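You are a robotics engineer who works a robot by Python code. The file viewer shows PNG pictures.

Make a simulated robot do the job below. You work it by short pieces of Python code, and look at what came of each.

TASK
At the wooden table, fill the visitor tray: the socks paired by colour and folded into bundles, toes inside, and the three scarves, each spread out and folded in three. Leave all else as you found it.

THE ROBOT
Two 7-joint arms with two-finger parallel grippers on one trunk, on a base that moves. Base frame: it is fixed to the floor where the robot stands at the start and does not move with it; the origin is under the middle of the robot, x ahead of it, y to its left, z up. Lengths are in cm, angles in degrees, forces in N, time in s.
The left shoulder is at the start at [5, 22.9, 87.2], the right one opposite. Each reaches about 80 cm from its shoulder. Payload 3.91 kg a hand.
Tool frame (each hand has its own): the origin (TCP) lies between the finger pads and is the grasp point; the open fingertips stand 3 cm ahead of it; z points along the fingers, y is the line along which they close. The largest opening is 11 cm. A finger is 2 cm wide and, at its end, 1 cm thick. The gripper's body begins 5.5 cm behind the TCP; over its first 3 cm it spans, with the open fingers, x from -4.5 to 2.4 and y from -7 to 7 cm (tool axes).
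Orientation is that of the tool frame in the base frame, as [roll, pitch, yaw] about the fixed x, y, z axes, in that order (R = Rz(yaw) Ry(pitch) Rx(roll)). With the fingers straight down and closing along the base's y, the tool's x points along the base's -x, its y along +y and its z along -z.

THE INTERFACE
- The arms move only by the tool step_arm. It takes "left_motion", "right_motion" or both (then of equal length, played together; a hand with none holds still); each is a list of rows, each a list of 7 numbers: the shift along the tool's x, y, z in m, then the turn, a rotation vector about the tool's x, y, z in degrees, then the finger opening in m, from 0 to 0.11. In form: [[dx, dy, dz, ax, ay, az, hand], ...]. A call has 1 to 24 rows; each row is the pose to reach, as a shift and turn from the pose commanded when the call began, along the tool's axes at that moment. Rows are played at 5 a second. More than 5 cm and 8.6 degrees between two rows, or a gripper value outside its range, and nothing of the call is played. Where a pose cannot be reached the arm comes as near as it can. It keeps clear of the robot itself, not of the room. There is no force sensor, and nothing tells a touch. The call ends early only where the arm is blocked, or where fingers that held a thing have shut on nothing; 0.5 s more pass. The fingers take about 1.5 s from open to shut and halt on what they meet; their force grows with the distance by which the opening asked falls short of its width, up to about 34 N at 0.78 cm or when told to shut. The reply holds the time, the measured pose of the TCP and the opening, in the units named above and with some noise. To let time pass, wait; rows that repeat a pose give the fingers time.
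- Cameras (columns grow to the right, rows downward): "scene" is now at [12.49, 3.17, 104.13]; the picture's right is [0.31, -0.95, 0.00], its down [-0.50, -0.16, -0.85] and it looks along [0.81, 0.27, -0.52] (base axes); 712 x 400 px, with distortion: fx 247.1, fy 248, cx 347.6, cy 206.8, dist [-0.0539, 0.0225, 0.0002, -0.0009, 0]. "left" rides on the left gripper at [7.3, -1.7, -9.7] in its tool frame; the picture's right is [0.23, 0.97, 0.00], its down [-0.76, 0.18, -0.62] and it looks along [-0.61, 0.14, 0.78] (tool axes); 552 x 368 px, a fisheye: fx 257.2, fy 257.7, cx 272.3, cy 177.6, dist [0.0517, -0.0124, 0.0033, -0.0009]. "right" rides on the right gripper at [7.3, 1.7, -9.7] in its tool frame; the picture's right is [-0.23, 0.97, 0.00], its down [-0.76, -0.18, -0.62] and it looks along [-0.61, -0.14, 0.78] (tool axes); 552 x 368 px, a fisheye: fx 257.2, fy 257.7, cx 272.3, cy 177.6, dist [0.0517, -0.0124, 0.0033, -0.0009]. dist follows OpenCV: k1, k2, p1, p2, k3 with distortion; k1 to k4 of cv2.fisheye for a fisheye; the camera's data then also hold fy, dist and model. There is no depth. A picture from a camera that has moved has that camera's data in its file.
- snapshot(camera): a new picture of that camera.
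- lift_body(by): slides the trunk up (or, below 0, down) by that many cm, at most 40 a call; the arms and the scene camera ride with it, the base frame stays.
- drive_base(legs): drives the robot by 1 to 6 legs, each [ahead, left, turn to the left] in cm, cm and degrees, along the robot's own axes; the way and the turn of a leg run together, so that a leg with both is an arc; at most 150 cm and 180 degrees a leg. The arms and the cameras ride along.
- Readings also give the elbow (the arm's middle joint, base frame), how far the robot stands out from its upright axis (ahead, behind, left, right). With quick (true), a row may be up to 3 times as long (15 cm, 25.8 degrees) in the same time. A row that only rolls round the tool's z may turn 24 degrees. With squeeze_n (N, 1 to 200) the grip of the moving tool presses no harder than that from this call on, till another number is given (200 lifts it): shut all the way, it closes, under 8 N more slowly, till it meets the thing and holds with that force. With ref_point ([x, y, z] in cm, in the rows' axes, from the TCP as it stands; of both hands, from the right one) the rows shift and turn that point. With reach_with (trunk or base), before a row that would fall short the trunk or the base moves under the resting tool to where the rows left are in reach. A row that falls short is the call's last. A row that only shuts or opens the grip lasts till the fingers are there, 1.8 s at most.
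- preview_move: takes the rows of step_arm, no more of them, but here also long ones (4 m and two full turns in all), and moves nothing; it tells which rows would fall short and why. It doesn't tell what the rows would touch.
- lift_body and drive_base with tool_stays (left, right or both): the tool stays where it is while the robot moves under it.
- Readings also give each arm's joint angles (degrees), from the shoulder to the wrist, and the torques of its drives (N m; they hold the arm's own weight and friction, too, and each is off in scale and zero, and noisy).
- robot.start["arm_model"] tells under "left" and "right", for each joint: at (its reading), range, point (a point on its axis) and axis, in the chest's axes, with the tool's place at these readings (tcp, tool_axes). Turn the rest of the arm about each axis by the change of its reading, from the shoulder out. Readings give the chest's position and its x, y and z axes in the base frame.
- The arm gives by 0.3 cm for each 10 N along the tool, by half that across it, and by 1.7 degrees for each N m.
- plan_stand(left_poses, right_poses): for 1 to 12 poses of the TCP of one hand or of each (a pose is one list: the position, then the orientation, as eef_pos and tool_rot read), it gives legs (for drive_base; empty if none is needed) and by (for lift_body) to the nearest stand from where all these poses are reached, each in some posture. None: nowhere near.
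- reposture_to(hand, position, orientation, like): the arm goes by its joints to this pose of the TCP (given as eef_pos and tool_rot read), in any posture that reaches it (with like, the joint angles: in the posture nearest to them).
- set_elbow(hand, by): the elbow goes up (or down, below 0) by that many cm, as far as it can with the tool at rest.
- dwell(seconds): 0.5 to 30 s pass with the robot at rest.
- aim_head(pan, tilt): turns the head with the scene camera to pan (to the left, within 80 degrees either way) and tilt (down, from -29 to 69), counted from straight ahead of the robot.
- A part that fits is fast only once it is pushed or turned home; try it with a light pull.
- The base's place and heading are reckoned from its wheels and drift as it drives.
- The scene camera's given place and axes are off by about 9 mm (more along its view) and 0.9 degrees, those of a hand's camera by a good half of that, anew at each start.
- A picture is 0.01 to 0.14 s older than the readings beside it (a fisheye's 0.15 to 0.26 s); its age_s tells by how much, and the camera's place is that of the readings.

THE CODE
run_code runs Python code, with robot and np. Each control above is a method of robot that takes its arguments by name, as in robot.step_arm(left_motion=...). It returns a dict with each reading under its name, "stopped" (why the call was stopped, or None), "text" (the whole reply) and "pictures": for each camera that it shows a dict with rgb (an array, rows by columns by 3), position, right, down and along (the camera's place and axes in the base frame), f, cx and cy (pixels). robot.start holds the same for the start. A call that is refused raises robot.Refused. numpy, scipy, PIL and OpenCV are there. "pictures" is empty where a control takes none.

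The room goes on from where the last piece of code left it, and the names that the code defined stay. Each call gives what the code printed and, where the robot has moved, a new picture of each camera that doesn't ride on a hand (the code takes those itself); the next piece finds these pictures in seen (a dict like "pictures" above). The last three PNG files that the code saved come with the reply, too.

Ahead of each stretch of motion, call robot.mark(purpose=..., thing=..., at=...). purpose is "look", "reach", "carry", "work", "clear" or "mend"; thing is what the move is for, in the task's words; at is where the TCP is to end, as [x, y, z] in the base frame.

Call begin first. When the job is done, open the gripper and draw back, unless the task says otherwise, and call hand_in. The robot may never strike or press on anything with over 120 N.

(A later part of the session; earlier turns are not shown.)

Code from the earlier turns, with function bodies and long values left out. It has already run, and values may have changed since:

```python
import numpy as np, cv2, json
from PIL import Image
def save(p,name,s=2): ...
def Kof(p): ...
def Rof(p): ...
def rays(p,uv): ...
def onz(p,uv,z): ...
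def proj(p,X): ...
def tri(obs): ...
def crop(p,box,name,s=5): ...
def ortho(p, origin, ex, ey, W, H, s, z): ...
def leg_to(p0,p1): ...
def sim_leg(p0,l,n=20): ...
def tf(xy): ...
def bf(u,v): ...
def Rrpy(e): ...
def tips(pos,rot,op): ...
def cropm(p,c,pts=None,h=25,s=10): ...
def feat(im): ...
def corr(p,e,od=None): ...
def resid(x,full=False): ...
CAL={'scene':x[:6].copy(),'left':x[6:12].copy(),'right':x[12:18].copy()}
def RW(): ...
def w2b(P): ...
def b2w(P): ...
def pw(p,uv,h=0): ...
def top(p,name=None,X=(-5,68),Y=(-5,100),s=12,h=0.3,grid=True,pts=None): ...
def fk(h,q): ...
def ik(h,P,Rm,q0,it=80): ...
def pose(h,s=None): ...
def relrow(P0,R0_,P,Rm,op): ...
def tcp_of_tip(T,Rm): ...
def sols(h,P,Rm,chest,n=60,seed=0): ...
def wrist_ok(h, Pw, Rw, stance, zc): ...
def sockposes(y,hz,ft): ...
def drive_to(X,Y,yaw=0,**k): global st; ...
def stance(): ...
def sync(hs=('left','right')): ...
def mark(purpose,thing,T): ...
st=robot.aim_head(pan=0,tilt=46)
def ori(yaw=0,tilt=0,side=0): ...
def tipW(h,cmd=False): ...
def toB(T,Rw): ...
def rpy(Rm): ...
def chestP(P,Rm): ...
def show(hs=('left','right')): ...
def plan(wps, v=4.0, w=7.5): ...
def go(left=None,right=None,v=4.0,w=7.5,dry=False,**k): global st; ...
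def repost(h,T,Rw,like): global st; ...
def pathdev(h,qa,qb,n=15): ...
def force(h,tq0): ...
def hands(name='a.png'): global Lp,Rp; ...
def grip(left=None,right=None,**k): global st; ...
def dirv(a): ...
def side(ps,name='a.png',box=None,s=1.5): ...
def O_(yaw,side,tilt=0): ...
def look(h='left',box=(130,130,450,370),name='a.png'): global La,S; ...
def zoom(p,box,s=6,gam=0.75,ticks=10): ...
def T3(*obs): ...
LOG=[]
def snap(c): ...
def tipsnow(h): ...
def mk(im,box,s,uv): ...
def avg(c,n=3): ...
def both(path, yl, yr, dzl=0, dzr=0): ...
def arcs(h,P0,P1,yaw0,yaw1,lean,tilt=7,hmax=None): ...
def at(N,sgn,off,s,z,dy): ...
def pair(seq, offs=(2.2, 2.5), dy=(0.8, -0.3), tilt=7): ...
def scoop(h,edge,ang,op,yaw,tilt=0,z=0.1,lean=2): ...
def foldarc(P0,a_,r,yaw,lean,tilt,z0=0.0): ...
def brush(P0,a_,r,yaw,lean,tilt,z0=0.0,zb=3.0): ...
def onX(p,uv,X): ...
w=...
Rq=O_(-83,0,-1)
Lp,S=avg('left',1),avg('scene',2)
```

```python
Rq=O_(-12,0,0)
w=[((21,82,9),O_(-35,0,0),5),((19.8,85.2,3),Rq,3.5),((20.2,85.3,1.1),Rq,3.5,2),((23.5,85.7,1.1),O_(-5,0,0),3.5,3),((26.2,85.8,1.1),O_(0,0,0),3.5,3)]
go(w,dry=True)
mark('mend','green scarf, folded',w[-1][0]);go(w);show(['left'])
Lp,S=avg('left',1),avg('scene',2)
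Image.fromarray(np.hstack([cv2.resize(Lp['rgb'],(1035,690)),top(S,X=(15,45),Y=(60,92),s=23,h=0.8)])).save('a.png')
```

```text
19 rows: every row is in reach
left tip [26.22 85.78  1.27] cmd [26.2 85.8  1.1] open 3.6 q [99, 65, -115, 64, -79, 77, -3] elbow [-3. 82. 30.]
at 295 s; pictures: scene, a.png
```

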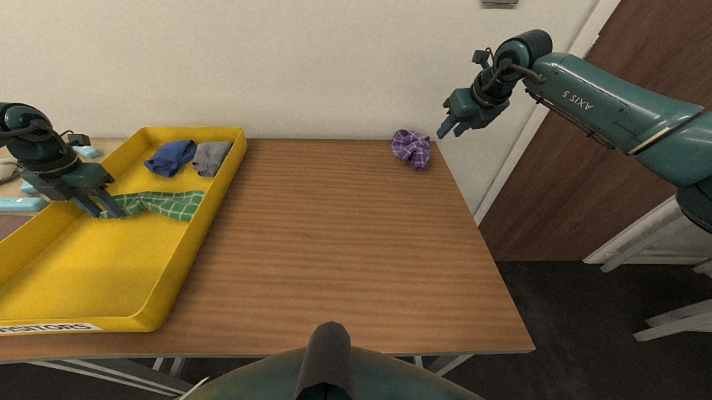

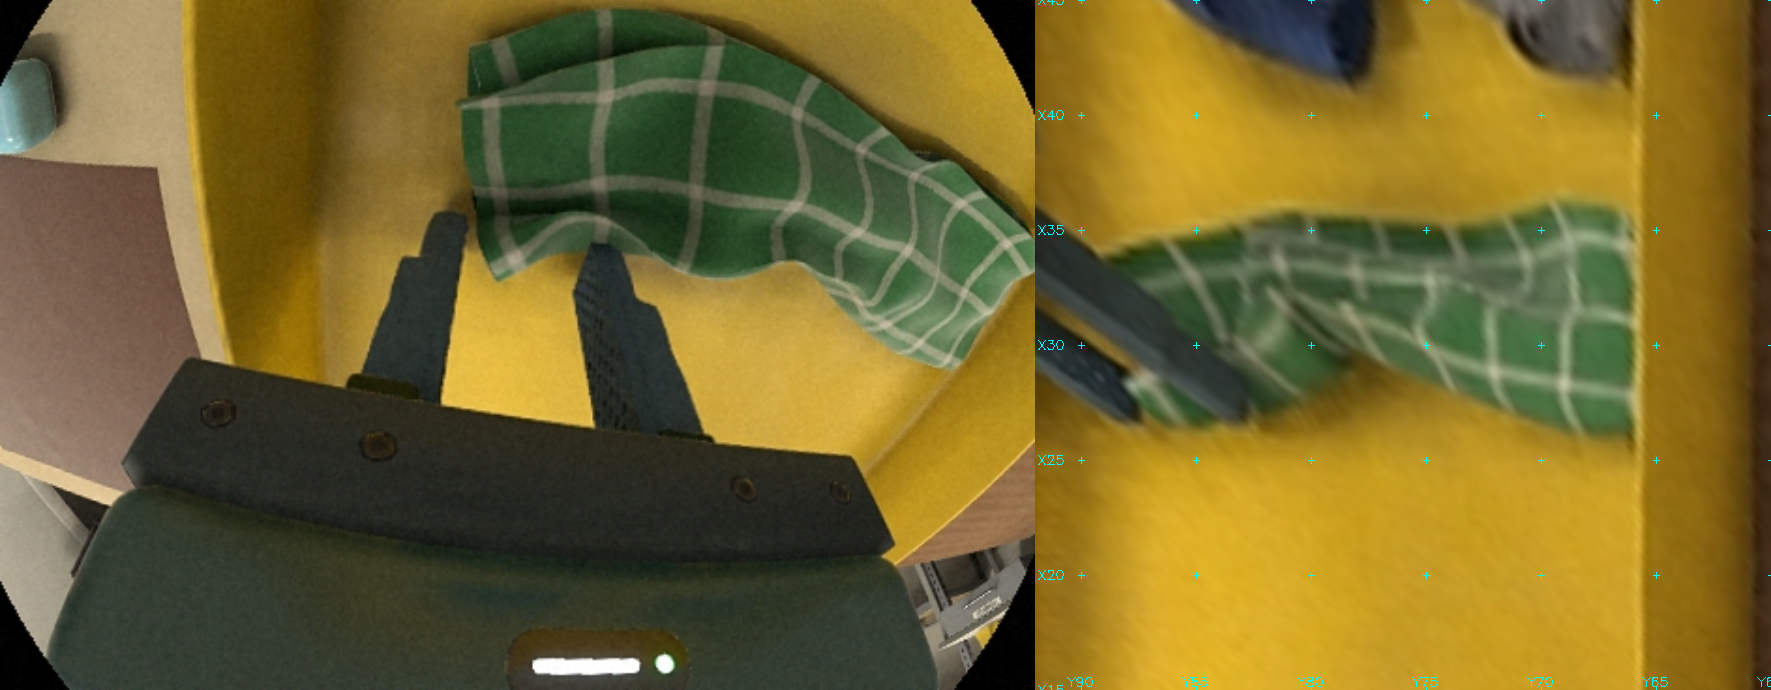

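```python
Rq=O_(0,0,0)
w=[((25,85,3),Rq,3.5,2),((28,81.5,6),Rq,4),((30.2,79.3,5),Rq,4.5),((30.2,79.3,1.4),Rq,4.5,4)]
mark('mend','green scarf, folded',w[-1][0]);go(w);show(['left']);La=avg('left',1)
go([((30.2,79.8,1.4),Rq,6.3,3),((30.2,79.8,4),Rq,6.3,2),((28,77,15),O_(0,0,8),6)]);show(['left'])
Lp,S=avg('left',1),avg('scene',2)
Image.fromarray(np.hstack([top(Lp,X=(15,45),Y=(60,92),s=23,h=1.2),top(S,X=(15,45),Y=(60,92),s=23,h=1.2)])).save('a.png');side([La,Lp],'b.png')
```

```text
left tip [30.19 79.35  1.54] cmd [30.2 79.3  1.4] open 4.5 q [98, 57, -114, 64, -78, 76, 5] elbow [ 1. 80. 30.]
left tip [28.01 77.   15.11] cmd [28. 77. 15.] open 6.04 q [116, 66, -111, 82, -82, 87, 14] elbow [-5. 82. 34.]
at 299 s; pictures: scene, a.png, b.png
```

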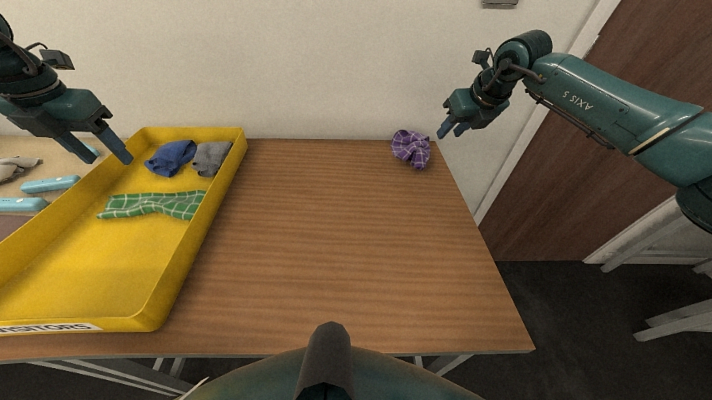

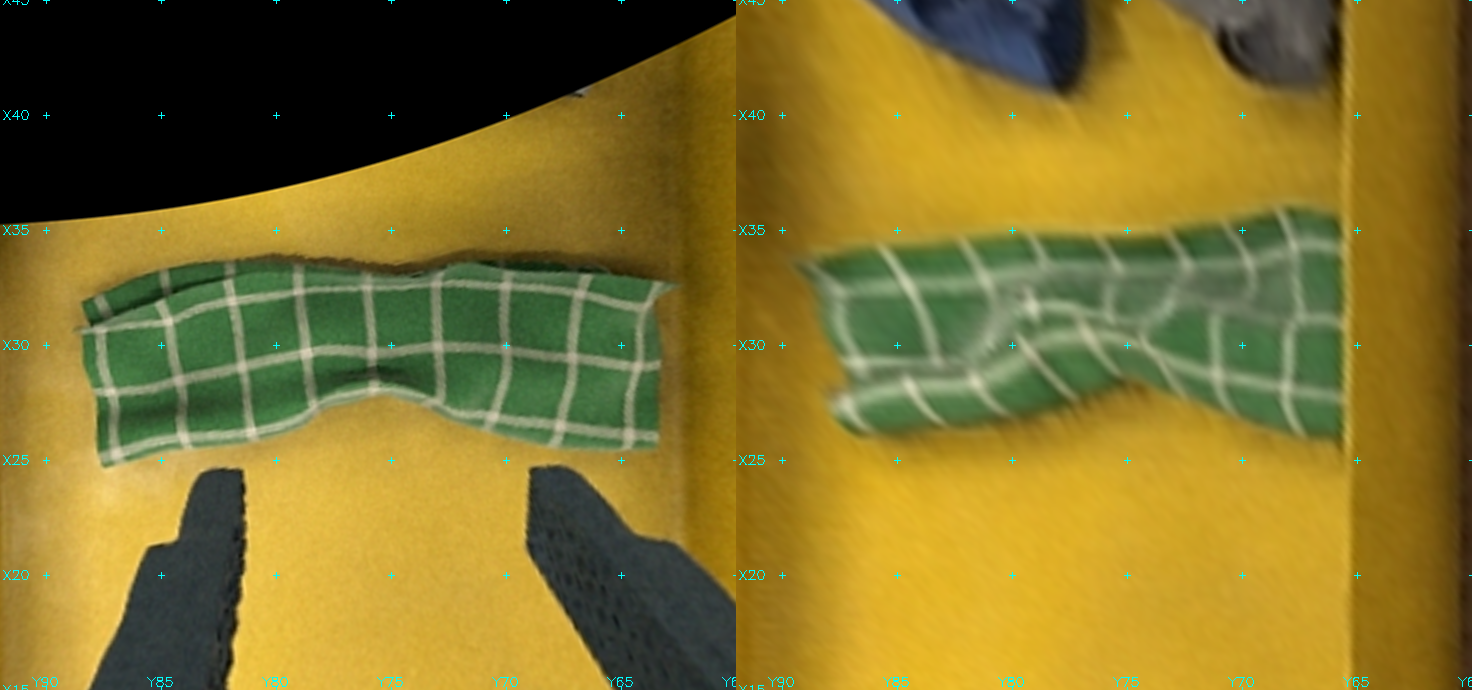

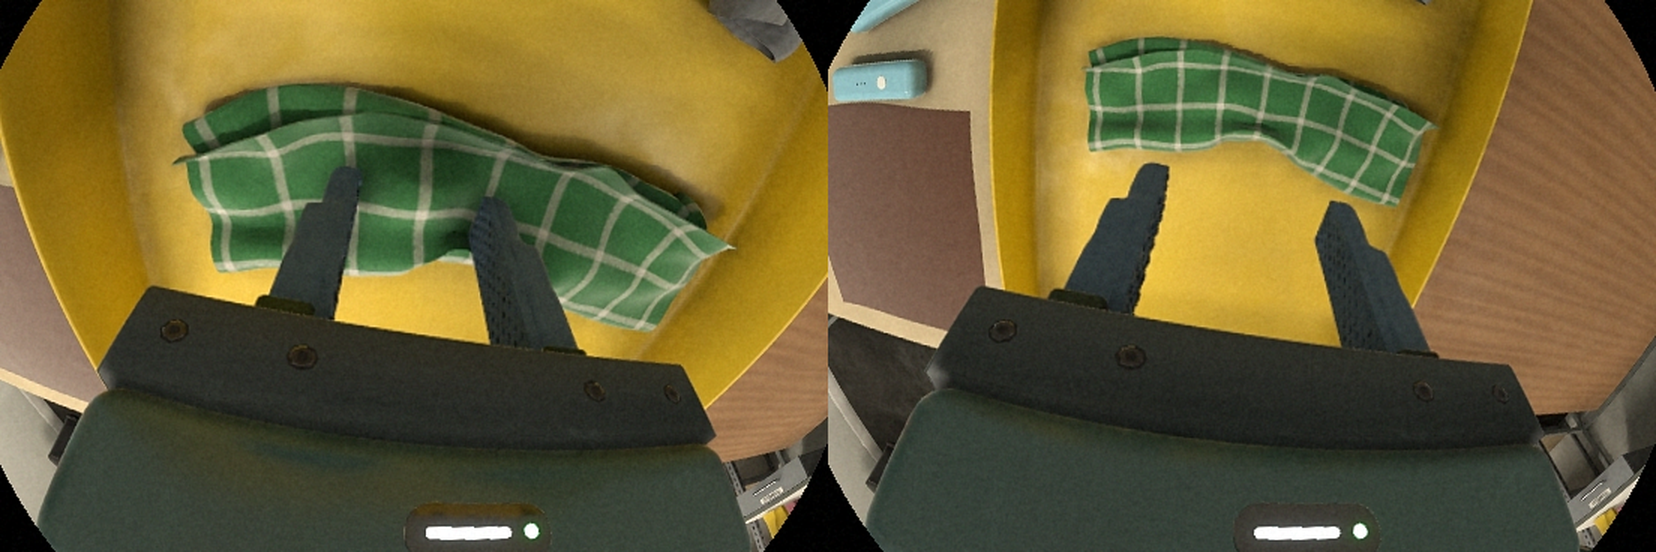

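```python
w=[((29.3,76,6),Rq,1.6),((29.2,76,2.4),Rq,1.6,2),((28,76,1.7),Rq,1.6,2),((26.6,76,1.6),Rq,1.6,2),((26.3,76,4),Rq,1.6,2),((28,75,13),O_(0,0,8),3)]
mark('mend','green scarf, folded',w[3][0]);go(w);show(['left'])
Lp,S=avg('left',1),avg('scene',2)
Image.fromarray(np.hstack([top(Lp,X=(15,45),Y=(60,92),s=23,h=1.2),top(S,X=(15,45),Y=(60,92),s=23,h=1.2)])).save('a.png')
```

```text
left tip [28.01 75.01 13.15] cmd [28. 75. 13.] open 3.04 q [114, 66, -111, 85, -83, 84, 18] elbow [-4. 82. 34.]
at 303 s; pictures: scene, a.png
```

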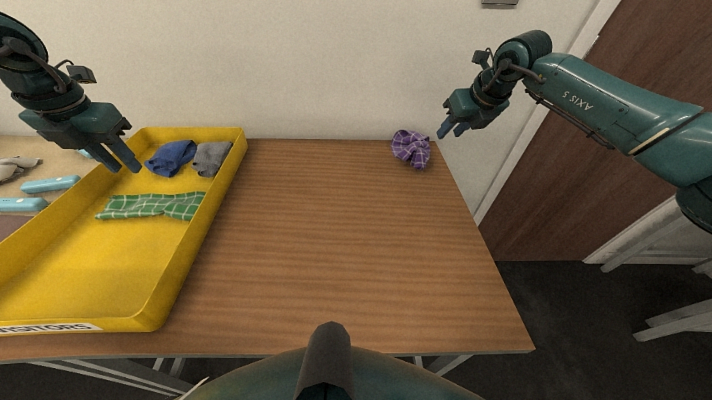

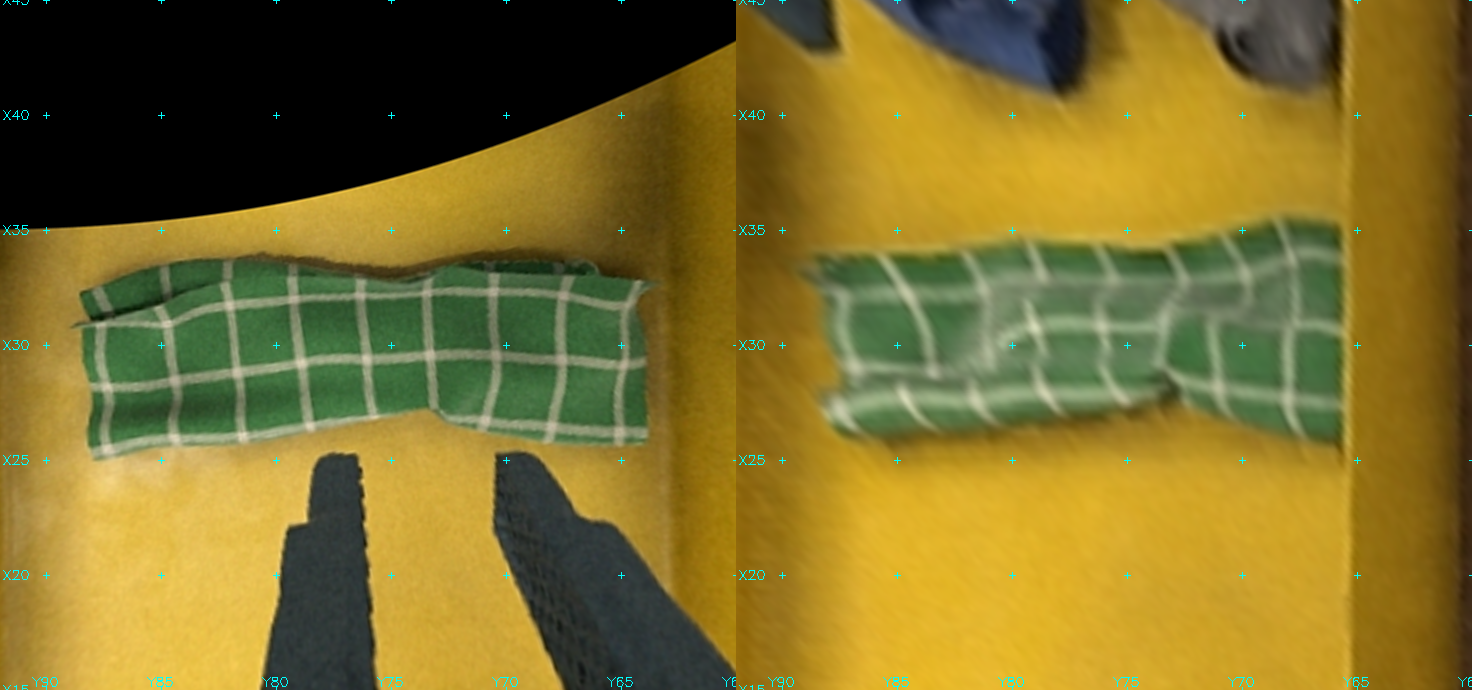

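```python
R_prev=avg('right',2)
wl=[((30,62,17),O_(-30,0,15),4),((30,48,17),O_(-60,0,22),5)];wr=[((45,7,13),O_(10,0,30),3.5),((48,8,11.5),O_(5,0,33),3.5)]
go(wl,wr,dry=True)
mark('reach','purple scarf',wr[-1][0]);go(wl,wr);show()
Lp,Rp,S=avg('left',1),avg('right',3),avg('scene',4)
Image.fromarray(np.hstack([zoom(Rp,(160,0,360,170),5),cv2.resize(zoom(R_prev,(195,0,335,120),6),(992,850))])).save('a.png');Image.fromarray(zoom(S,(380,115,450,180),12)).save('b.png');save(Lp,'c.png')
```

```text
10 rows: every row is in reach
left tip [30.01 47.94 17.07] cmd [30. 48. 17.] open 5.05 q [109, 46, -100, 94, -72, 71, -14] elbow [ 4. 76. 36.]
right tip [47.96  7.99 11.51] cmd [48.   8.  11.5] open 3.56 q [86, 33, -78, 65, -112, 67, 28] elbow [ 9. -6. 27.]
at 305 s; pictures: scene, a.png, b.png, c.png
```

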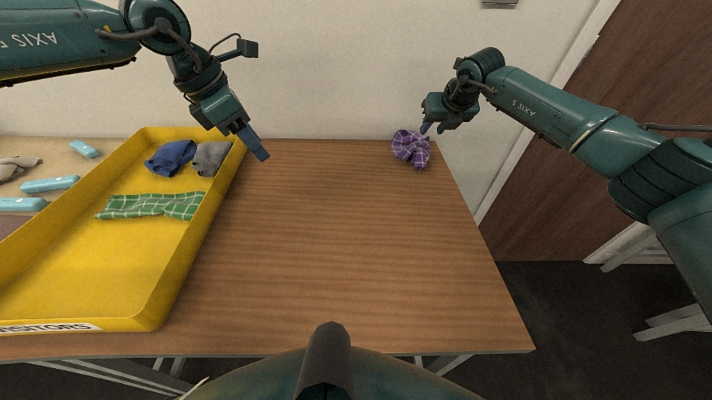

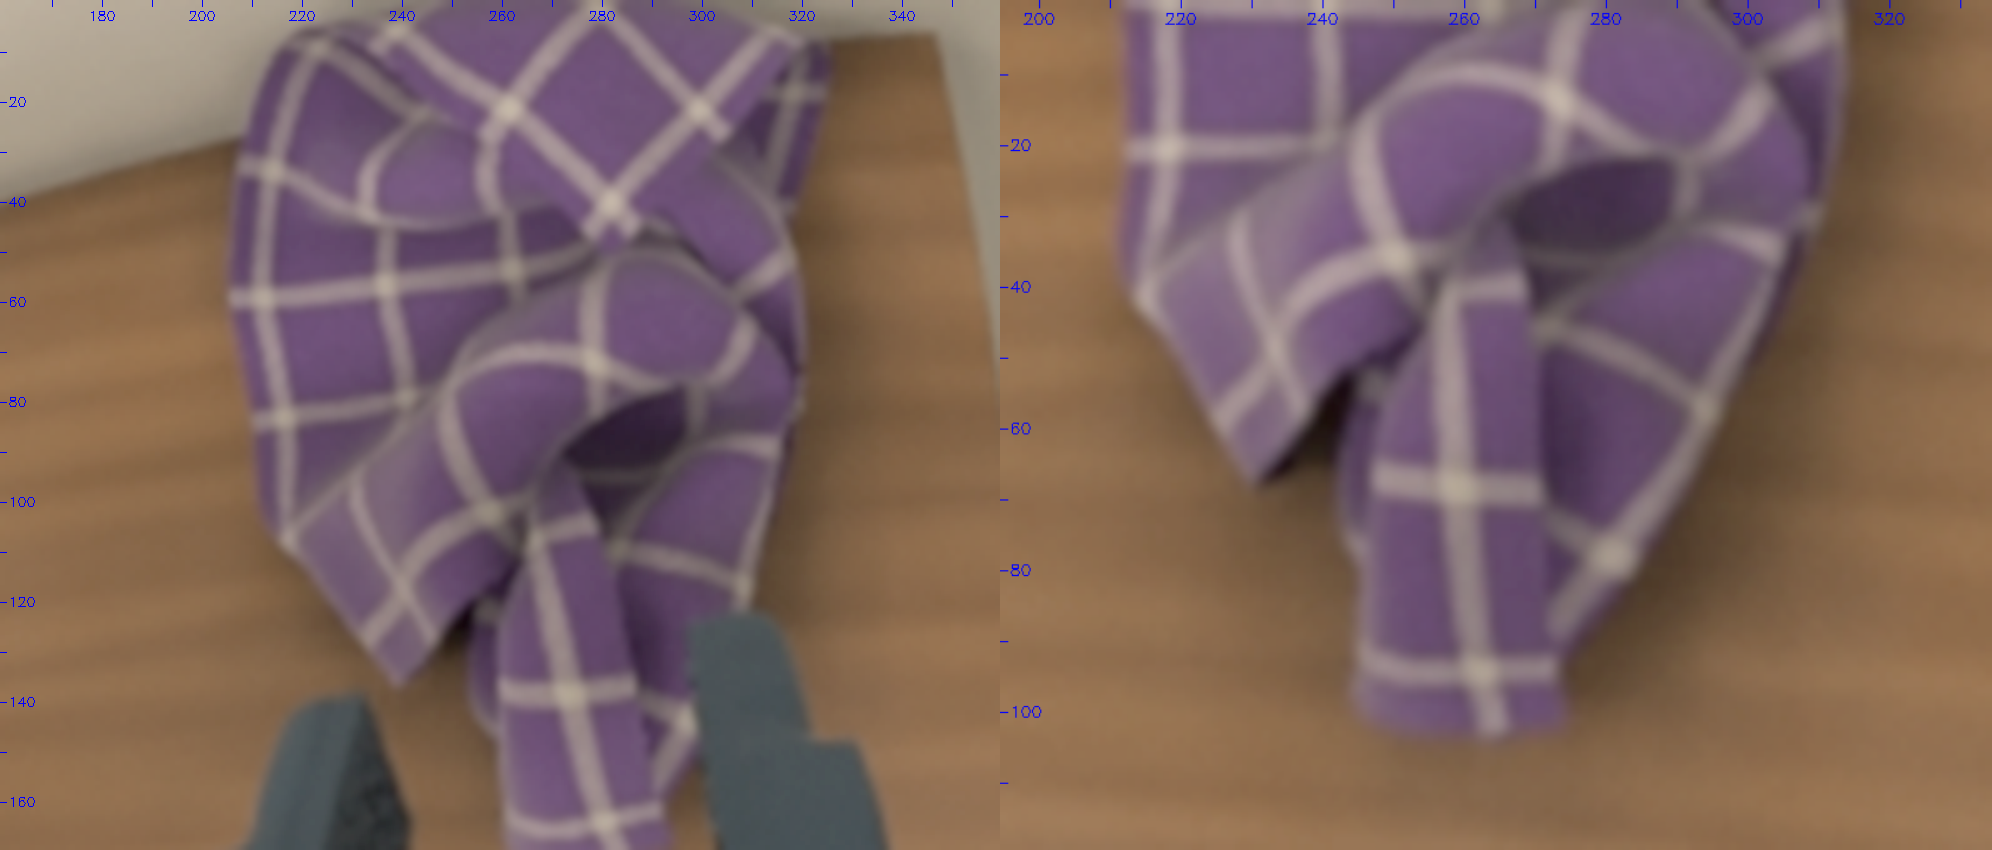

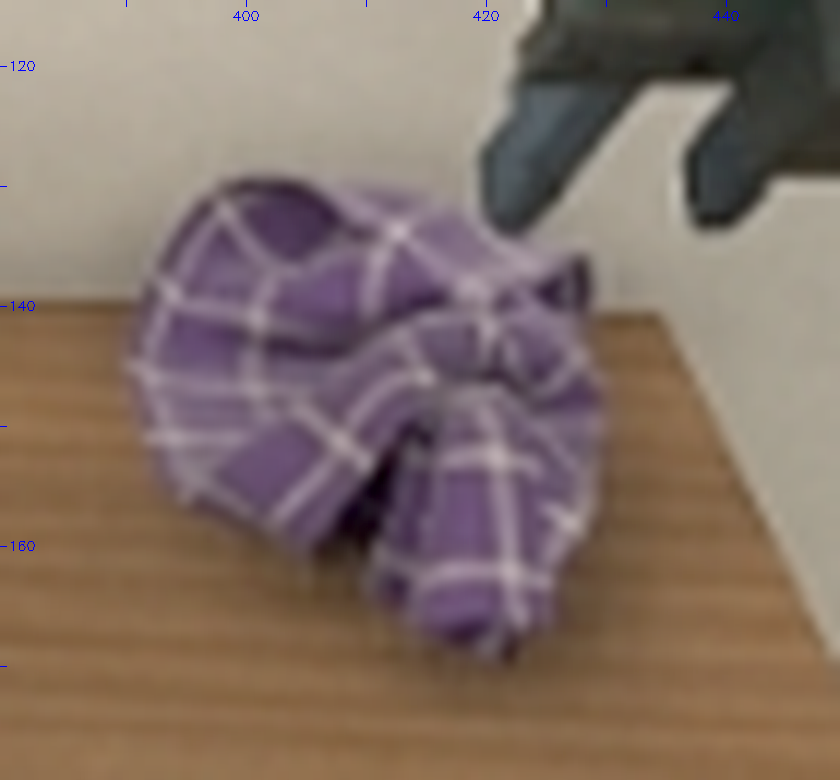

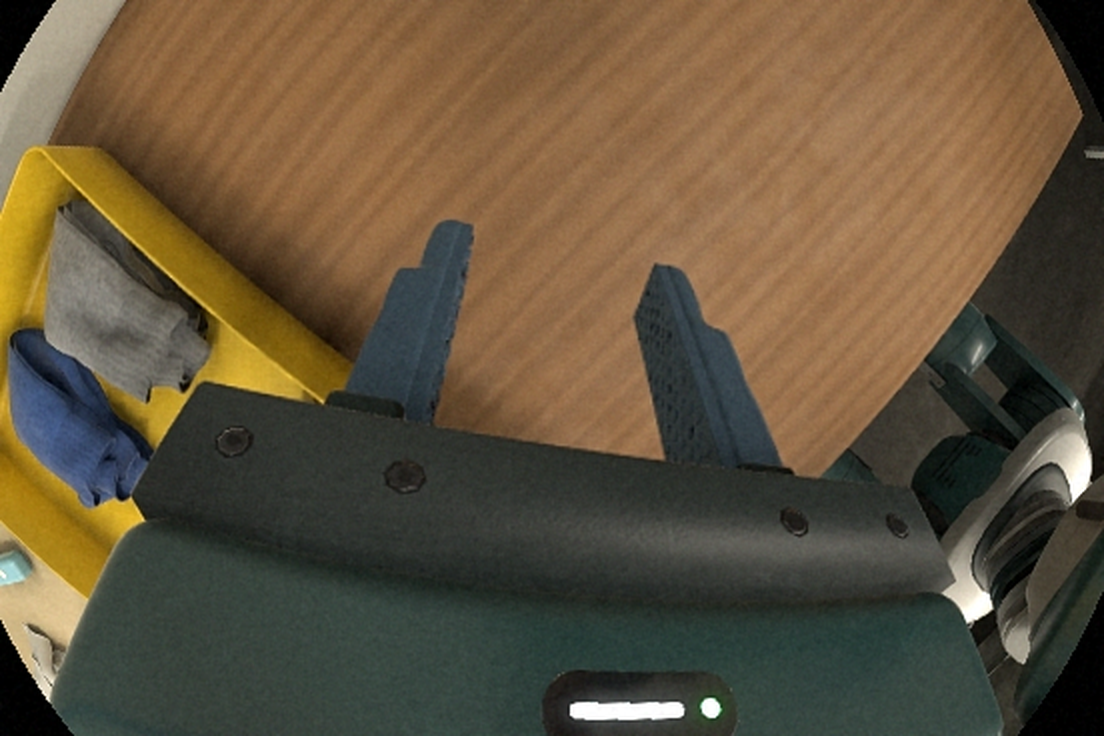

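```python
print('top cross',T3((Rp,(282,40)),(S,(419.5,138.5))))
print('near cross',T3((Rp,(281,164)),(S,(422,162))),T3((Rp,(281,164)),(R_prev,(262.5,94))))
print('2nd cross',T3((Rp,(274,138)),(S,(421,153))),T3((Rp,(274,138)),(R_prev,(259.5,68))))
print('ridge cross',T3((Rp,(279,72)),(R_prev,(274,14))),T3((Rp,(279,72)),(S,(415,146))))
print('top2',T3((Rp,(262,21)),(S,(412.5,134))))
olds=[(c,p,s) for c,p,s in LOG if c=='right']
sel=[];last=None
for c,p,s in olds:
    q=corr(p,CAL[c]);uv=proj(q,w2b([47,7,2]))[0]
    if 20<uv[0]<530 and 15<uv[1]<250 and (last is None or np.linalg.norm(q['position']-last)>3): sel.append((q,uv));last=q['position']
print(len(sel))
ims=[]
for q,uv in sel[:8]:
    x0=int(np.clip(uv[0]-40,0,472));y0=int(np.clip(uv[1]-40,0,288));ims.append(zoom(q,(x0,y0,x0+80,y0+80),5))
while len(ims)<8: ims.append(np.zeros_like(ims[0]))
Image.fromarray(np.vstack([np.hstack(ims[:4]),np.hstack(ims[4:])])).save('a.png')
```

```text
top cross (array([57.81,  6.94,  3.66]), [0.22, 0.22])
near cross (array([46.53,  8.41,  2.81]), [0.31, 0.31]) (array([46.38,  8.17,  2.15]), [0.01, 0.01])
2nd cross (array([48.86,  8.58,  4.26]), [0.25, 0.25]) (array([48.8 ,  8.42,  3.53]), [0.02, 0.02])
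ridge cross (array([54.95,  7.42,  2.66]), [0.0, 0.0]) (array([55.44,  8.08,  2.2 ]), [0.71, 0.71])
top2 (array([60.13,  8.64,  3.77]), [0.34, 0.34])
11
at 305 s; pictures: a.png
```

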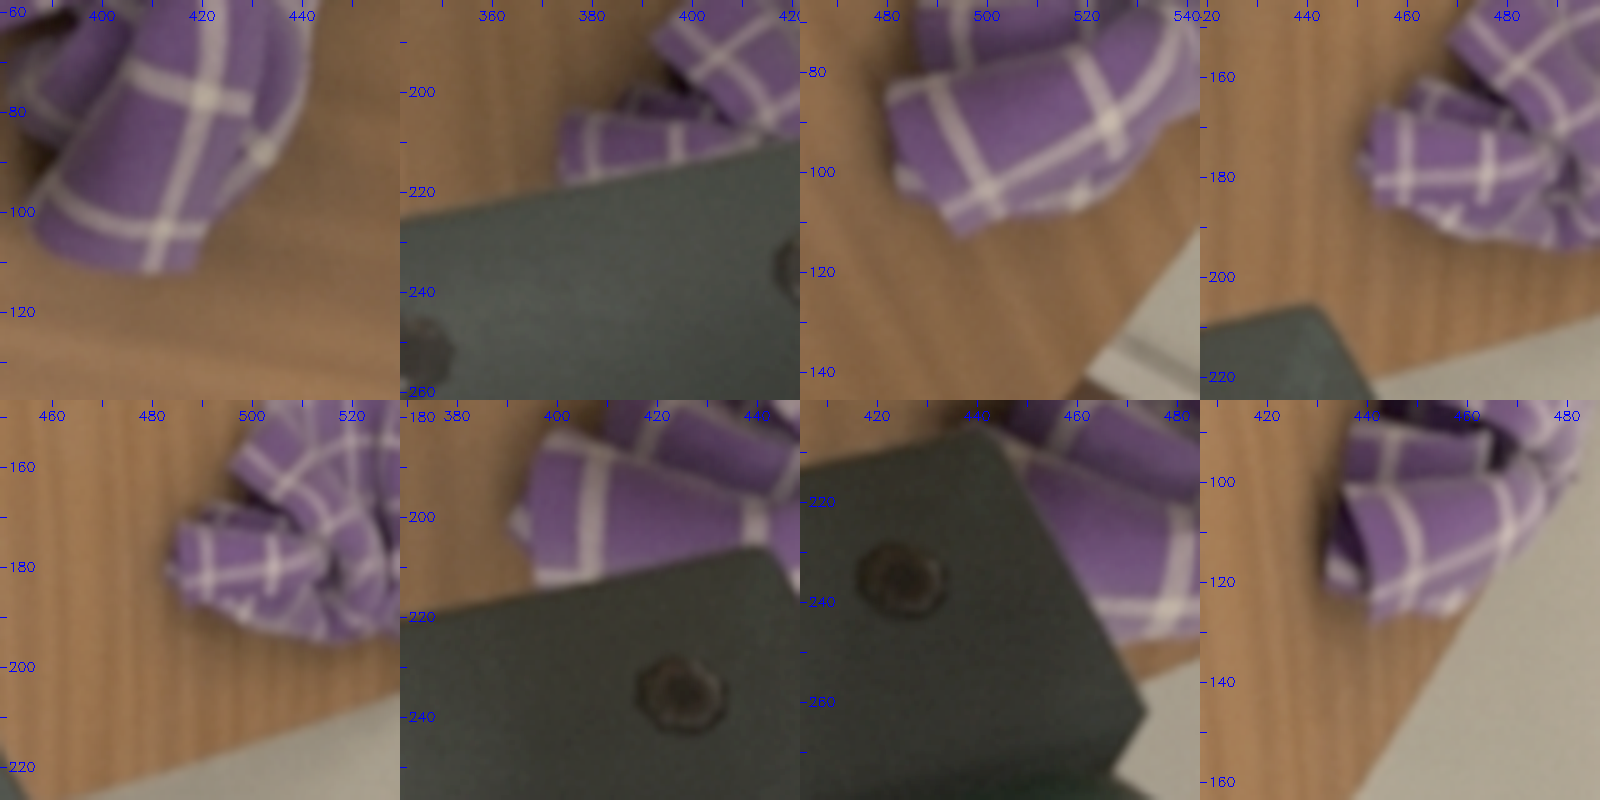

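```python
Rc=O_(3,0,25)
mark('reach','purple scarf, corner',(46.6,8.4,1.4))
go(None,[((45.2,8.2,6),Rc,4.2),((46,8.3,3.2),Rc,4.2,2)]);show(['right']);Ra=avg('right',1)
print(T3((Ra,tuple(proj(Ra,w2b([46.4,8.2,2.4]))[0])),(Rp,(281,164))))
bx=(160,40,390,220)
Image.fromarray(mk(zoom(Ra,bx,5),bx,5,proj(Ra,w2b([[46.4,8.2,2.4],[46.6,8.4,1.4]])))).save('a.png')
```

```text
right tip [46.    8.26  3.16] cmd [46.   8.3  3.2] open 4.15 q [80, 31, -81, 61, -112, 67, 29] elbow [10. -5. 24.]
(array([46.41,  8.15,  2.72]), [0.02, 0.02])
at 306 s; pictures: scene, a.png
```

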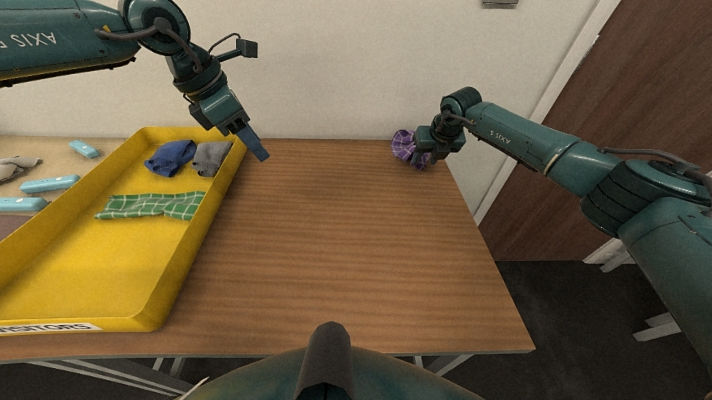

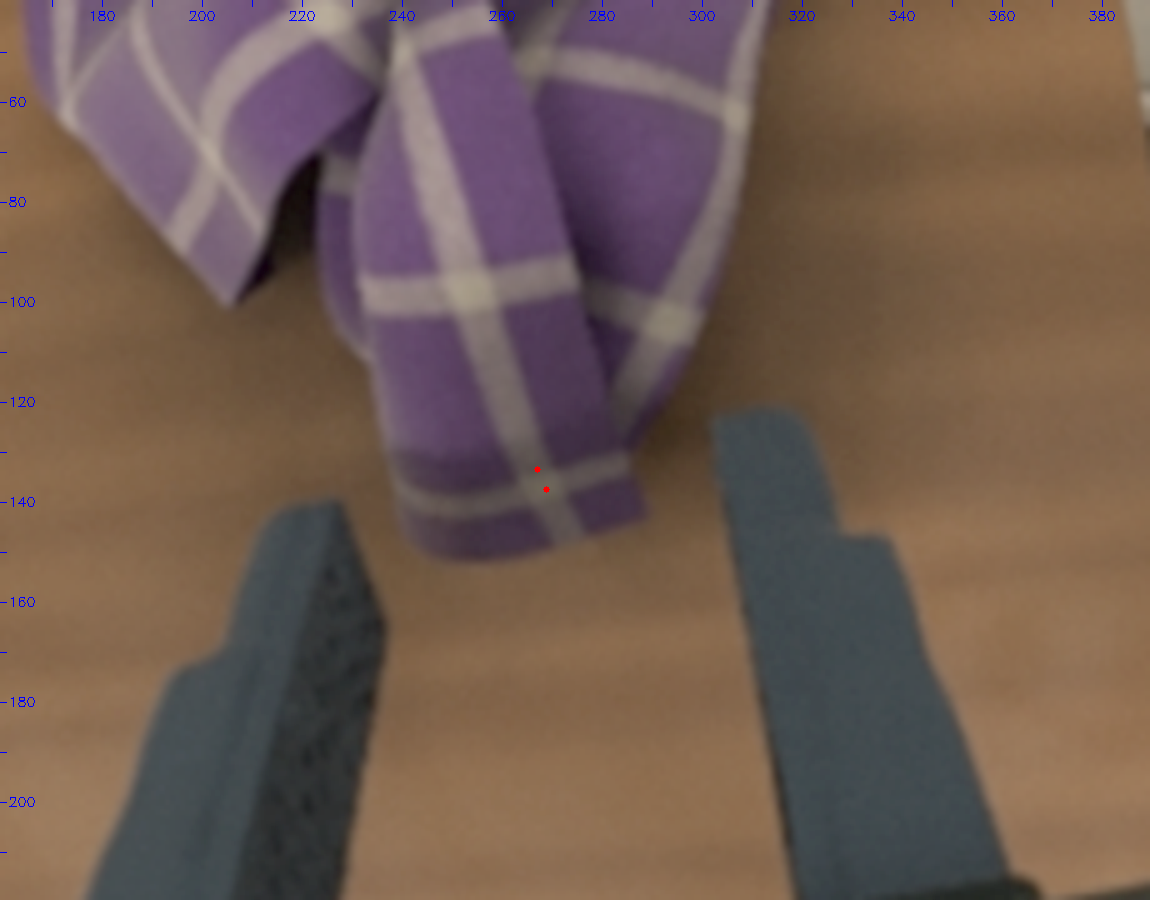

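```python
go(None,[((46.9,8.2,1.5),Rc,4.0,2)]);mark('work','purple scarf, corner',(46.9,8.2,1.5));grip(right=0);show(['right']);Ra=avg('right',1)
if st['right_opening']>0.1:
    w=[((46.5,9,9),O_(5,0,27),0),((44,13,22),O_(20,0,33),0),((38,21,34),O_(45,0,40),0),((33,25,38),O_(65,0,42),0)]
    go(None,w,dry=True)
    mark('work','purple scarf, spread out',w[-1][0]);go(None,w);show(['right'])
Lp,Rp,S=avg('left',1),avg('right',1),avg('scene',2)
Image.fromarray(np.hstack([zoom(S,(290,0,470,220),4),cv2.resize(zoom(Ra,bx,4),(1124,880))])).save('a.png');side([Lp,Rp],'b.png')
```

```text
right tip [46.85  8.08  1.46] cmd [46.9  8.2  1.5] open 0.25 q [78, 29, -81, 56, -112, 65, 27] elbow [10. -4. 23.]
13 rows: every row is in reach
right tip [32.92 24.88 38.07] cmd [33. 25. 38.] open 0.25 q [102, 28, -58, 73, -79, 89, -13] elbow [10. -4. 35.]
at 316 s; pictures: scene, a.png, b.png
```

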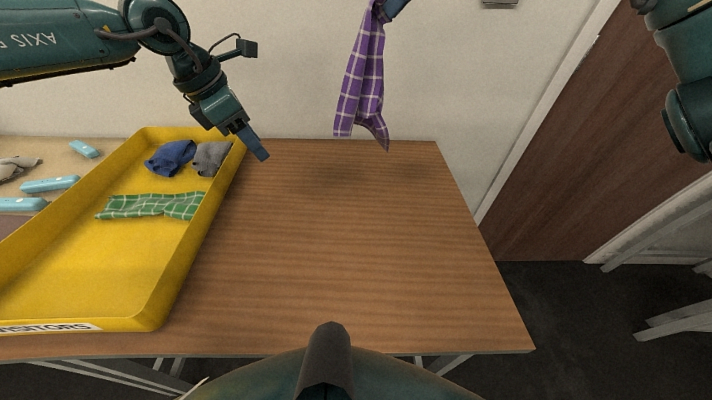

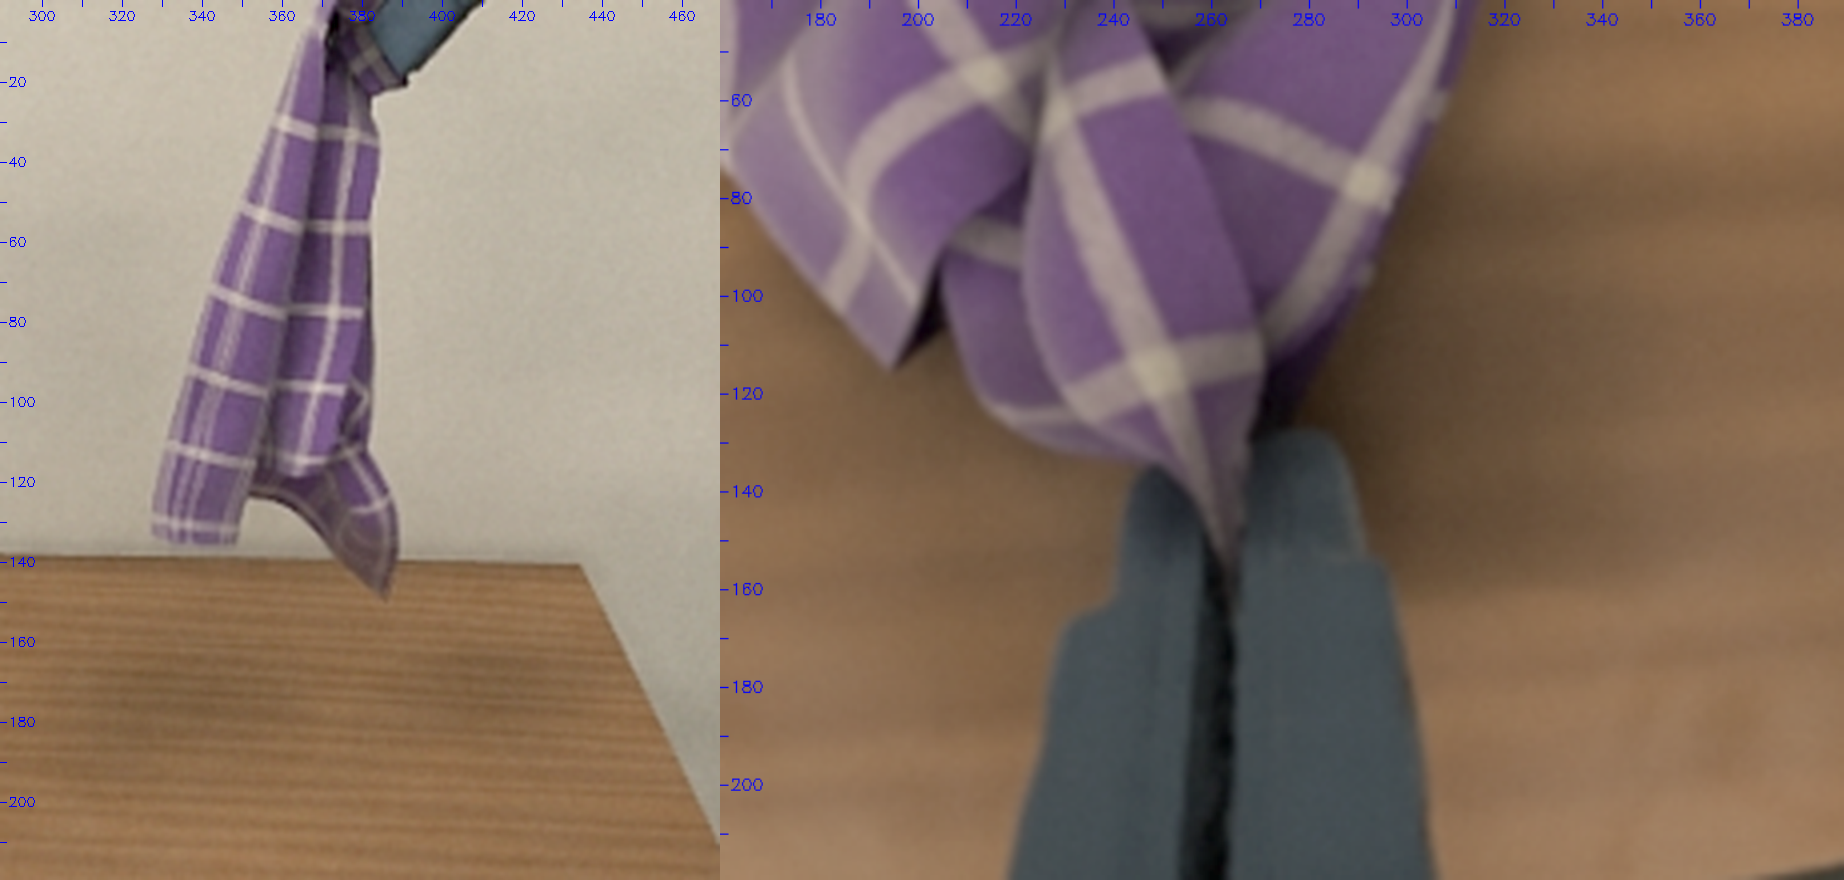

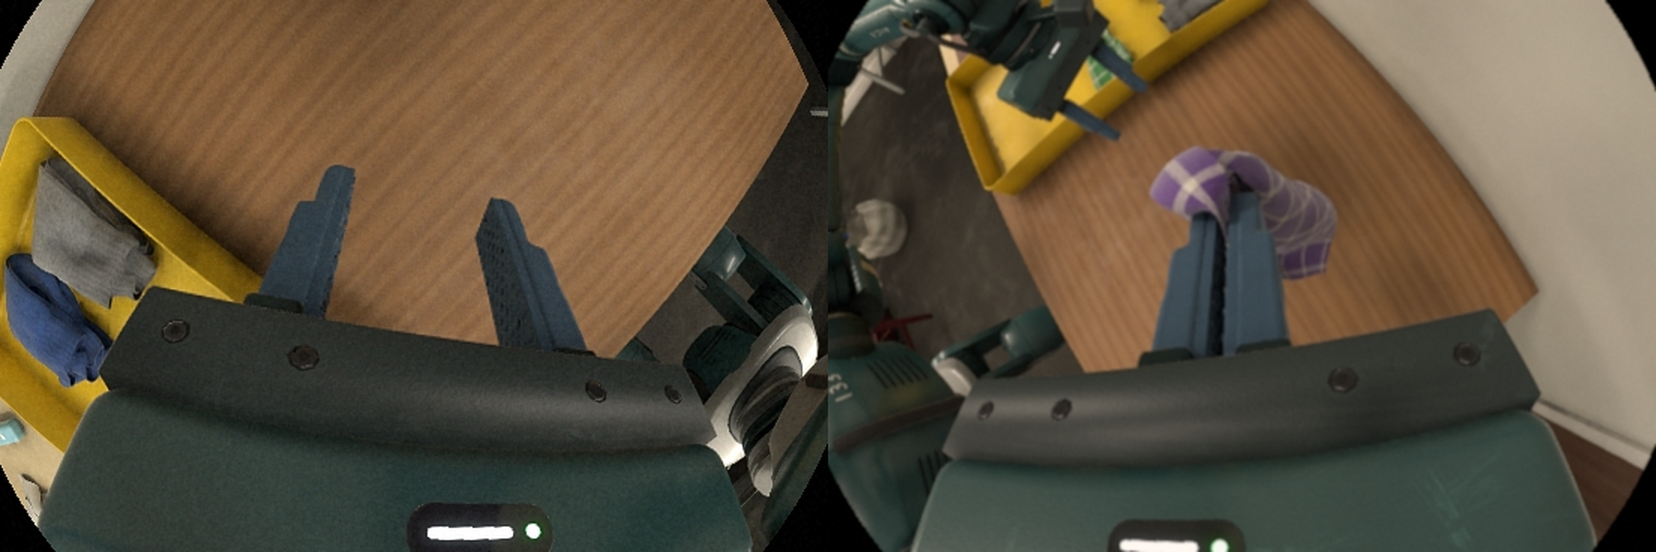

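```python
wl=[((32,41,22),O_(-90,0,55),6)]
mark('reach','purple scarf, second corner',wl[-1][0]);go(wl);show(['left'])
Lp,Rp,S=avg('left',2),avg('right',1),avg('scene',3)
Image.fromarray(np.hstack([zoom(S,(300,0,420,170),5),zoom(Lp,(170,0,380,170),5)])).save('a.png');Image.fromarray(zoom(Rp,(195,80,355,210),6)).save('b.png')
```

```text
left tip [32.   41.05 22.1 ] cmd [32. 41. 22.] open 6.04 q [92, 43, -81, 78, -45, 69, -60] elbow [ 7. 74. 29.]
at 319 s; pictures: scene, a.png, b.png
```

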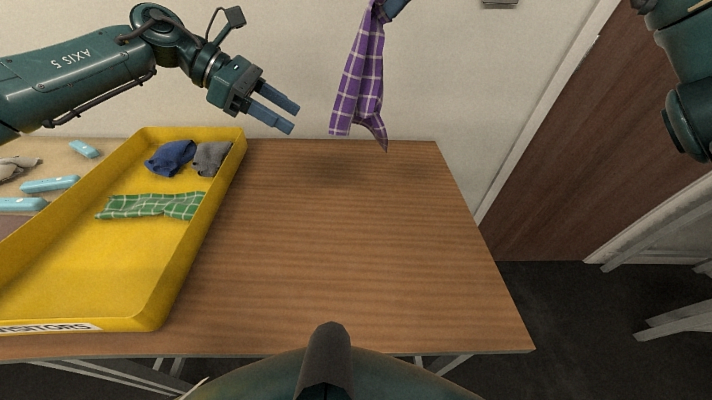

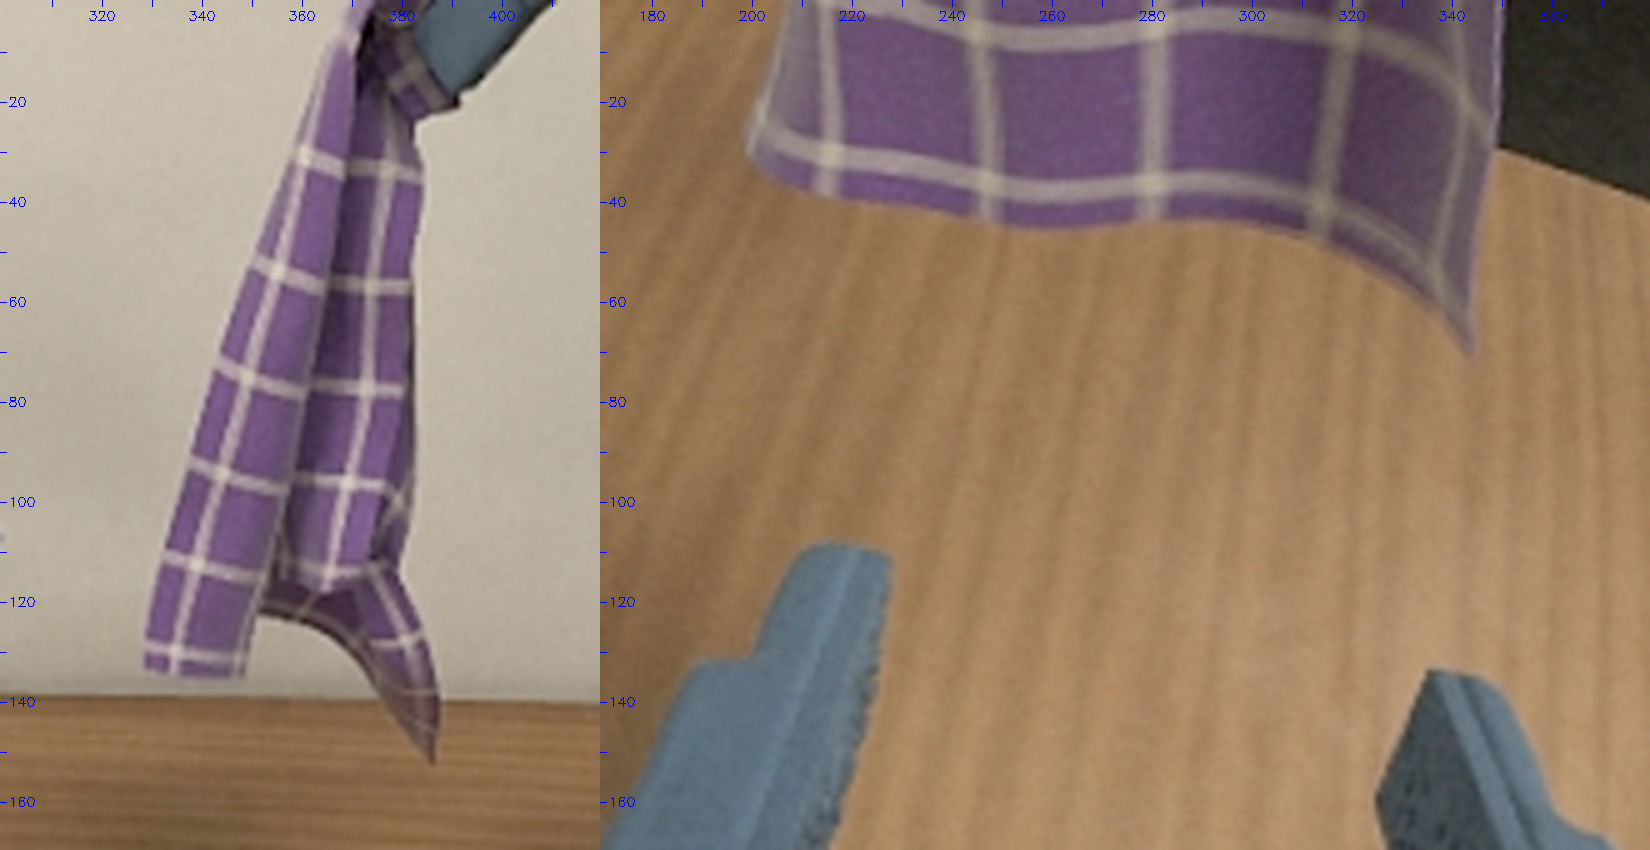

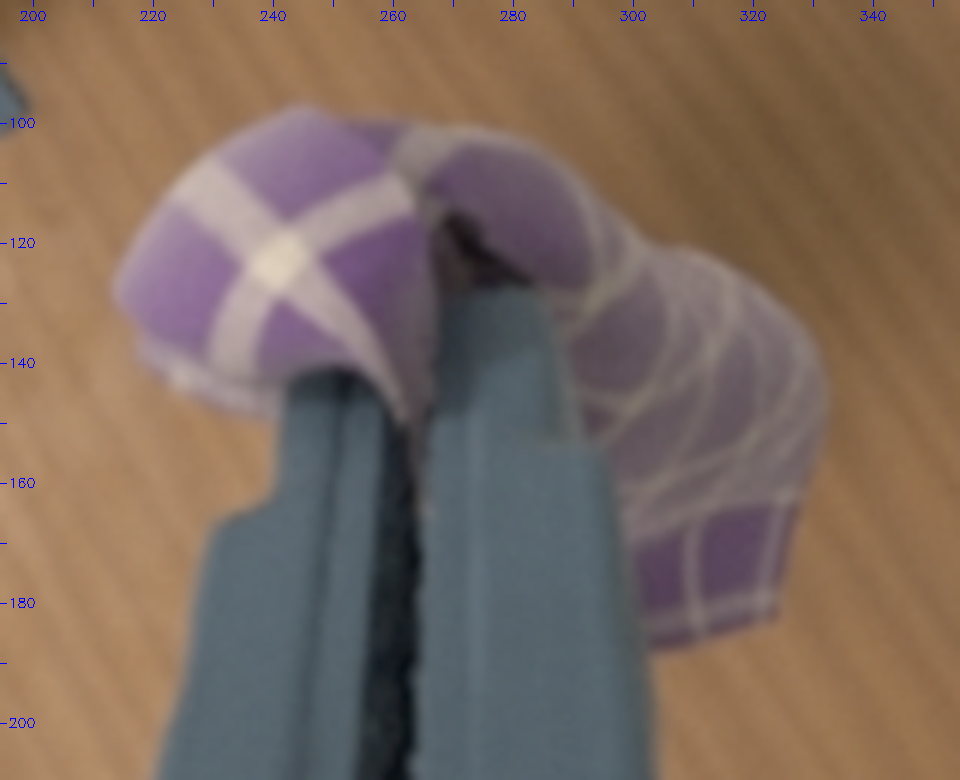

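```python
print('corner',T3((Lp,(344,71)),(S,(328,133))),'cross',T3((Lp,(338,57)),(S,(335,130.5))),T3((Lp,(342,20)),(S,(339,112))),'next',T3((Lp,(314,41)),(S,(348,131))))
print('bottom',T3((S,(386,152)),(Rp,(324,183))), 'grip',onX(S,[(378,15)],33))
```

```text
corner (array([27.97, 34.08, 21.62]), [0.26, 0.26]) cross (array([28.52, 32.92, 21.76]), [0.31, 0.31]) (array([29.37, 32.22, 24.66]), [0.34, 0.34]) next (array([30.2 , 30.65, 20.69]), [0.39, 0.39])
bottom (array([35.87, 21.33, 12.94]), [0.35, 0.35]) grip [[33.   26.48 37.89]]
at 319 s; pictures: none, as the robot has not moved
```

```python
Rl_=O_(-100,0,55)
mark('reach','purple scarf, second corner',(28.6,32.4,21.4))
go([((29.2,37,23.3),Rl_,5),((28.6,32.5,21.4),Rl_,4.5)],v=3);show(['left'])
Lp,S=avg('left',1),avg('scene',1)
b1=(290,85,390,165);b2=(180,50,380,210)
Image.fromarray(np.hstack([zoom(S,b1,10),zoom(Lp,b2,5)])).save('a.png')
```

```text
left tip [28.61 32.51 21.4 ] cmd [28.6 32.5 21.4] open 4.37 q [91, 33, -82, 78, -44, 68, -60] elbow [ 9. 70. 29.]
at 320 s; pictures: scene, a.png
```

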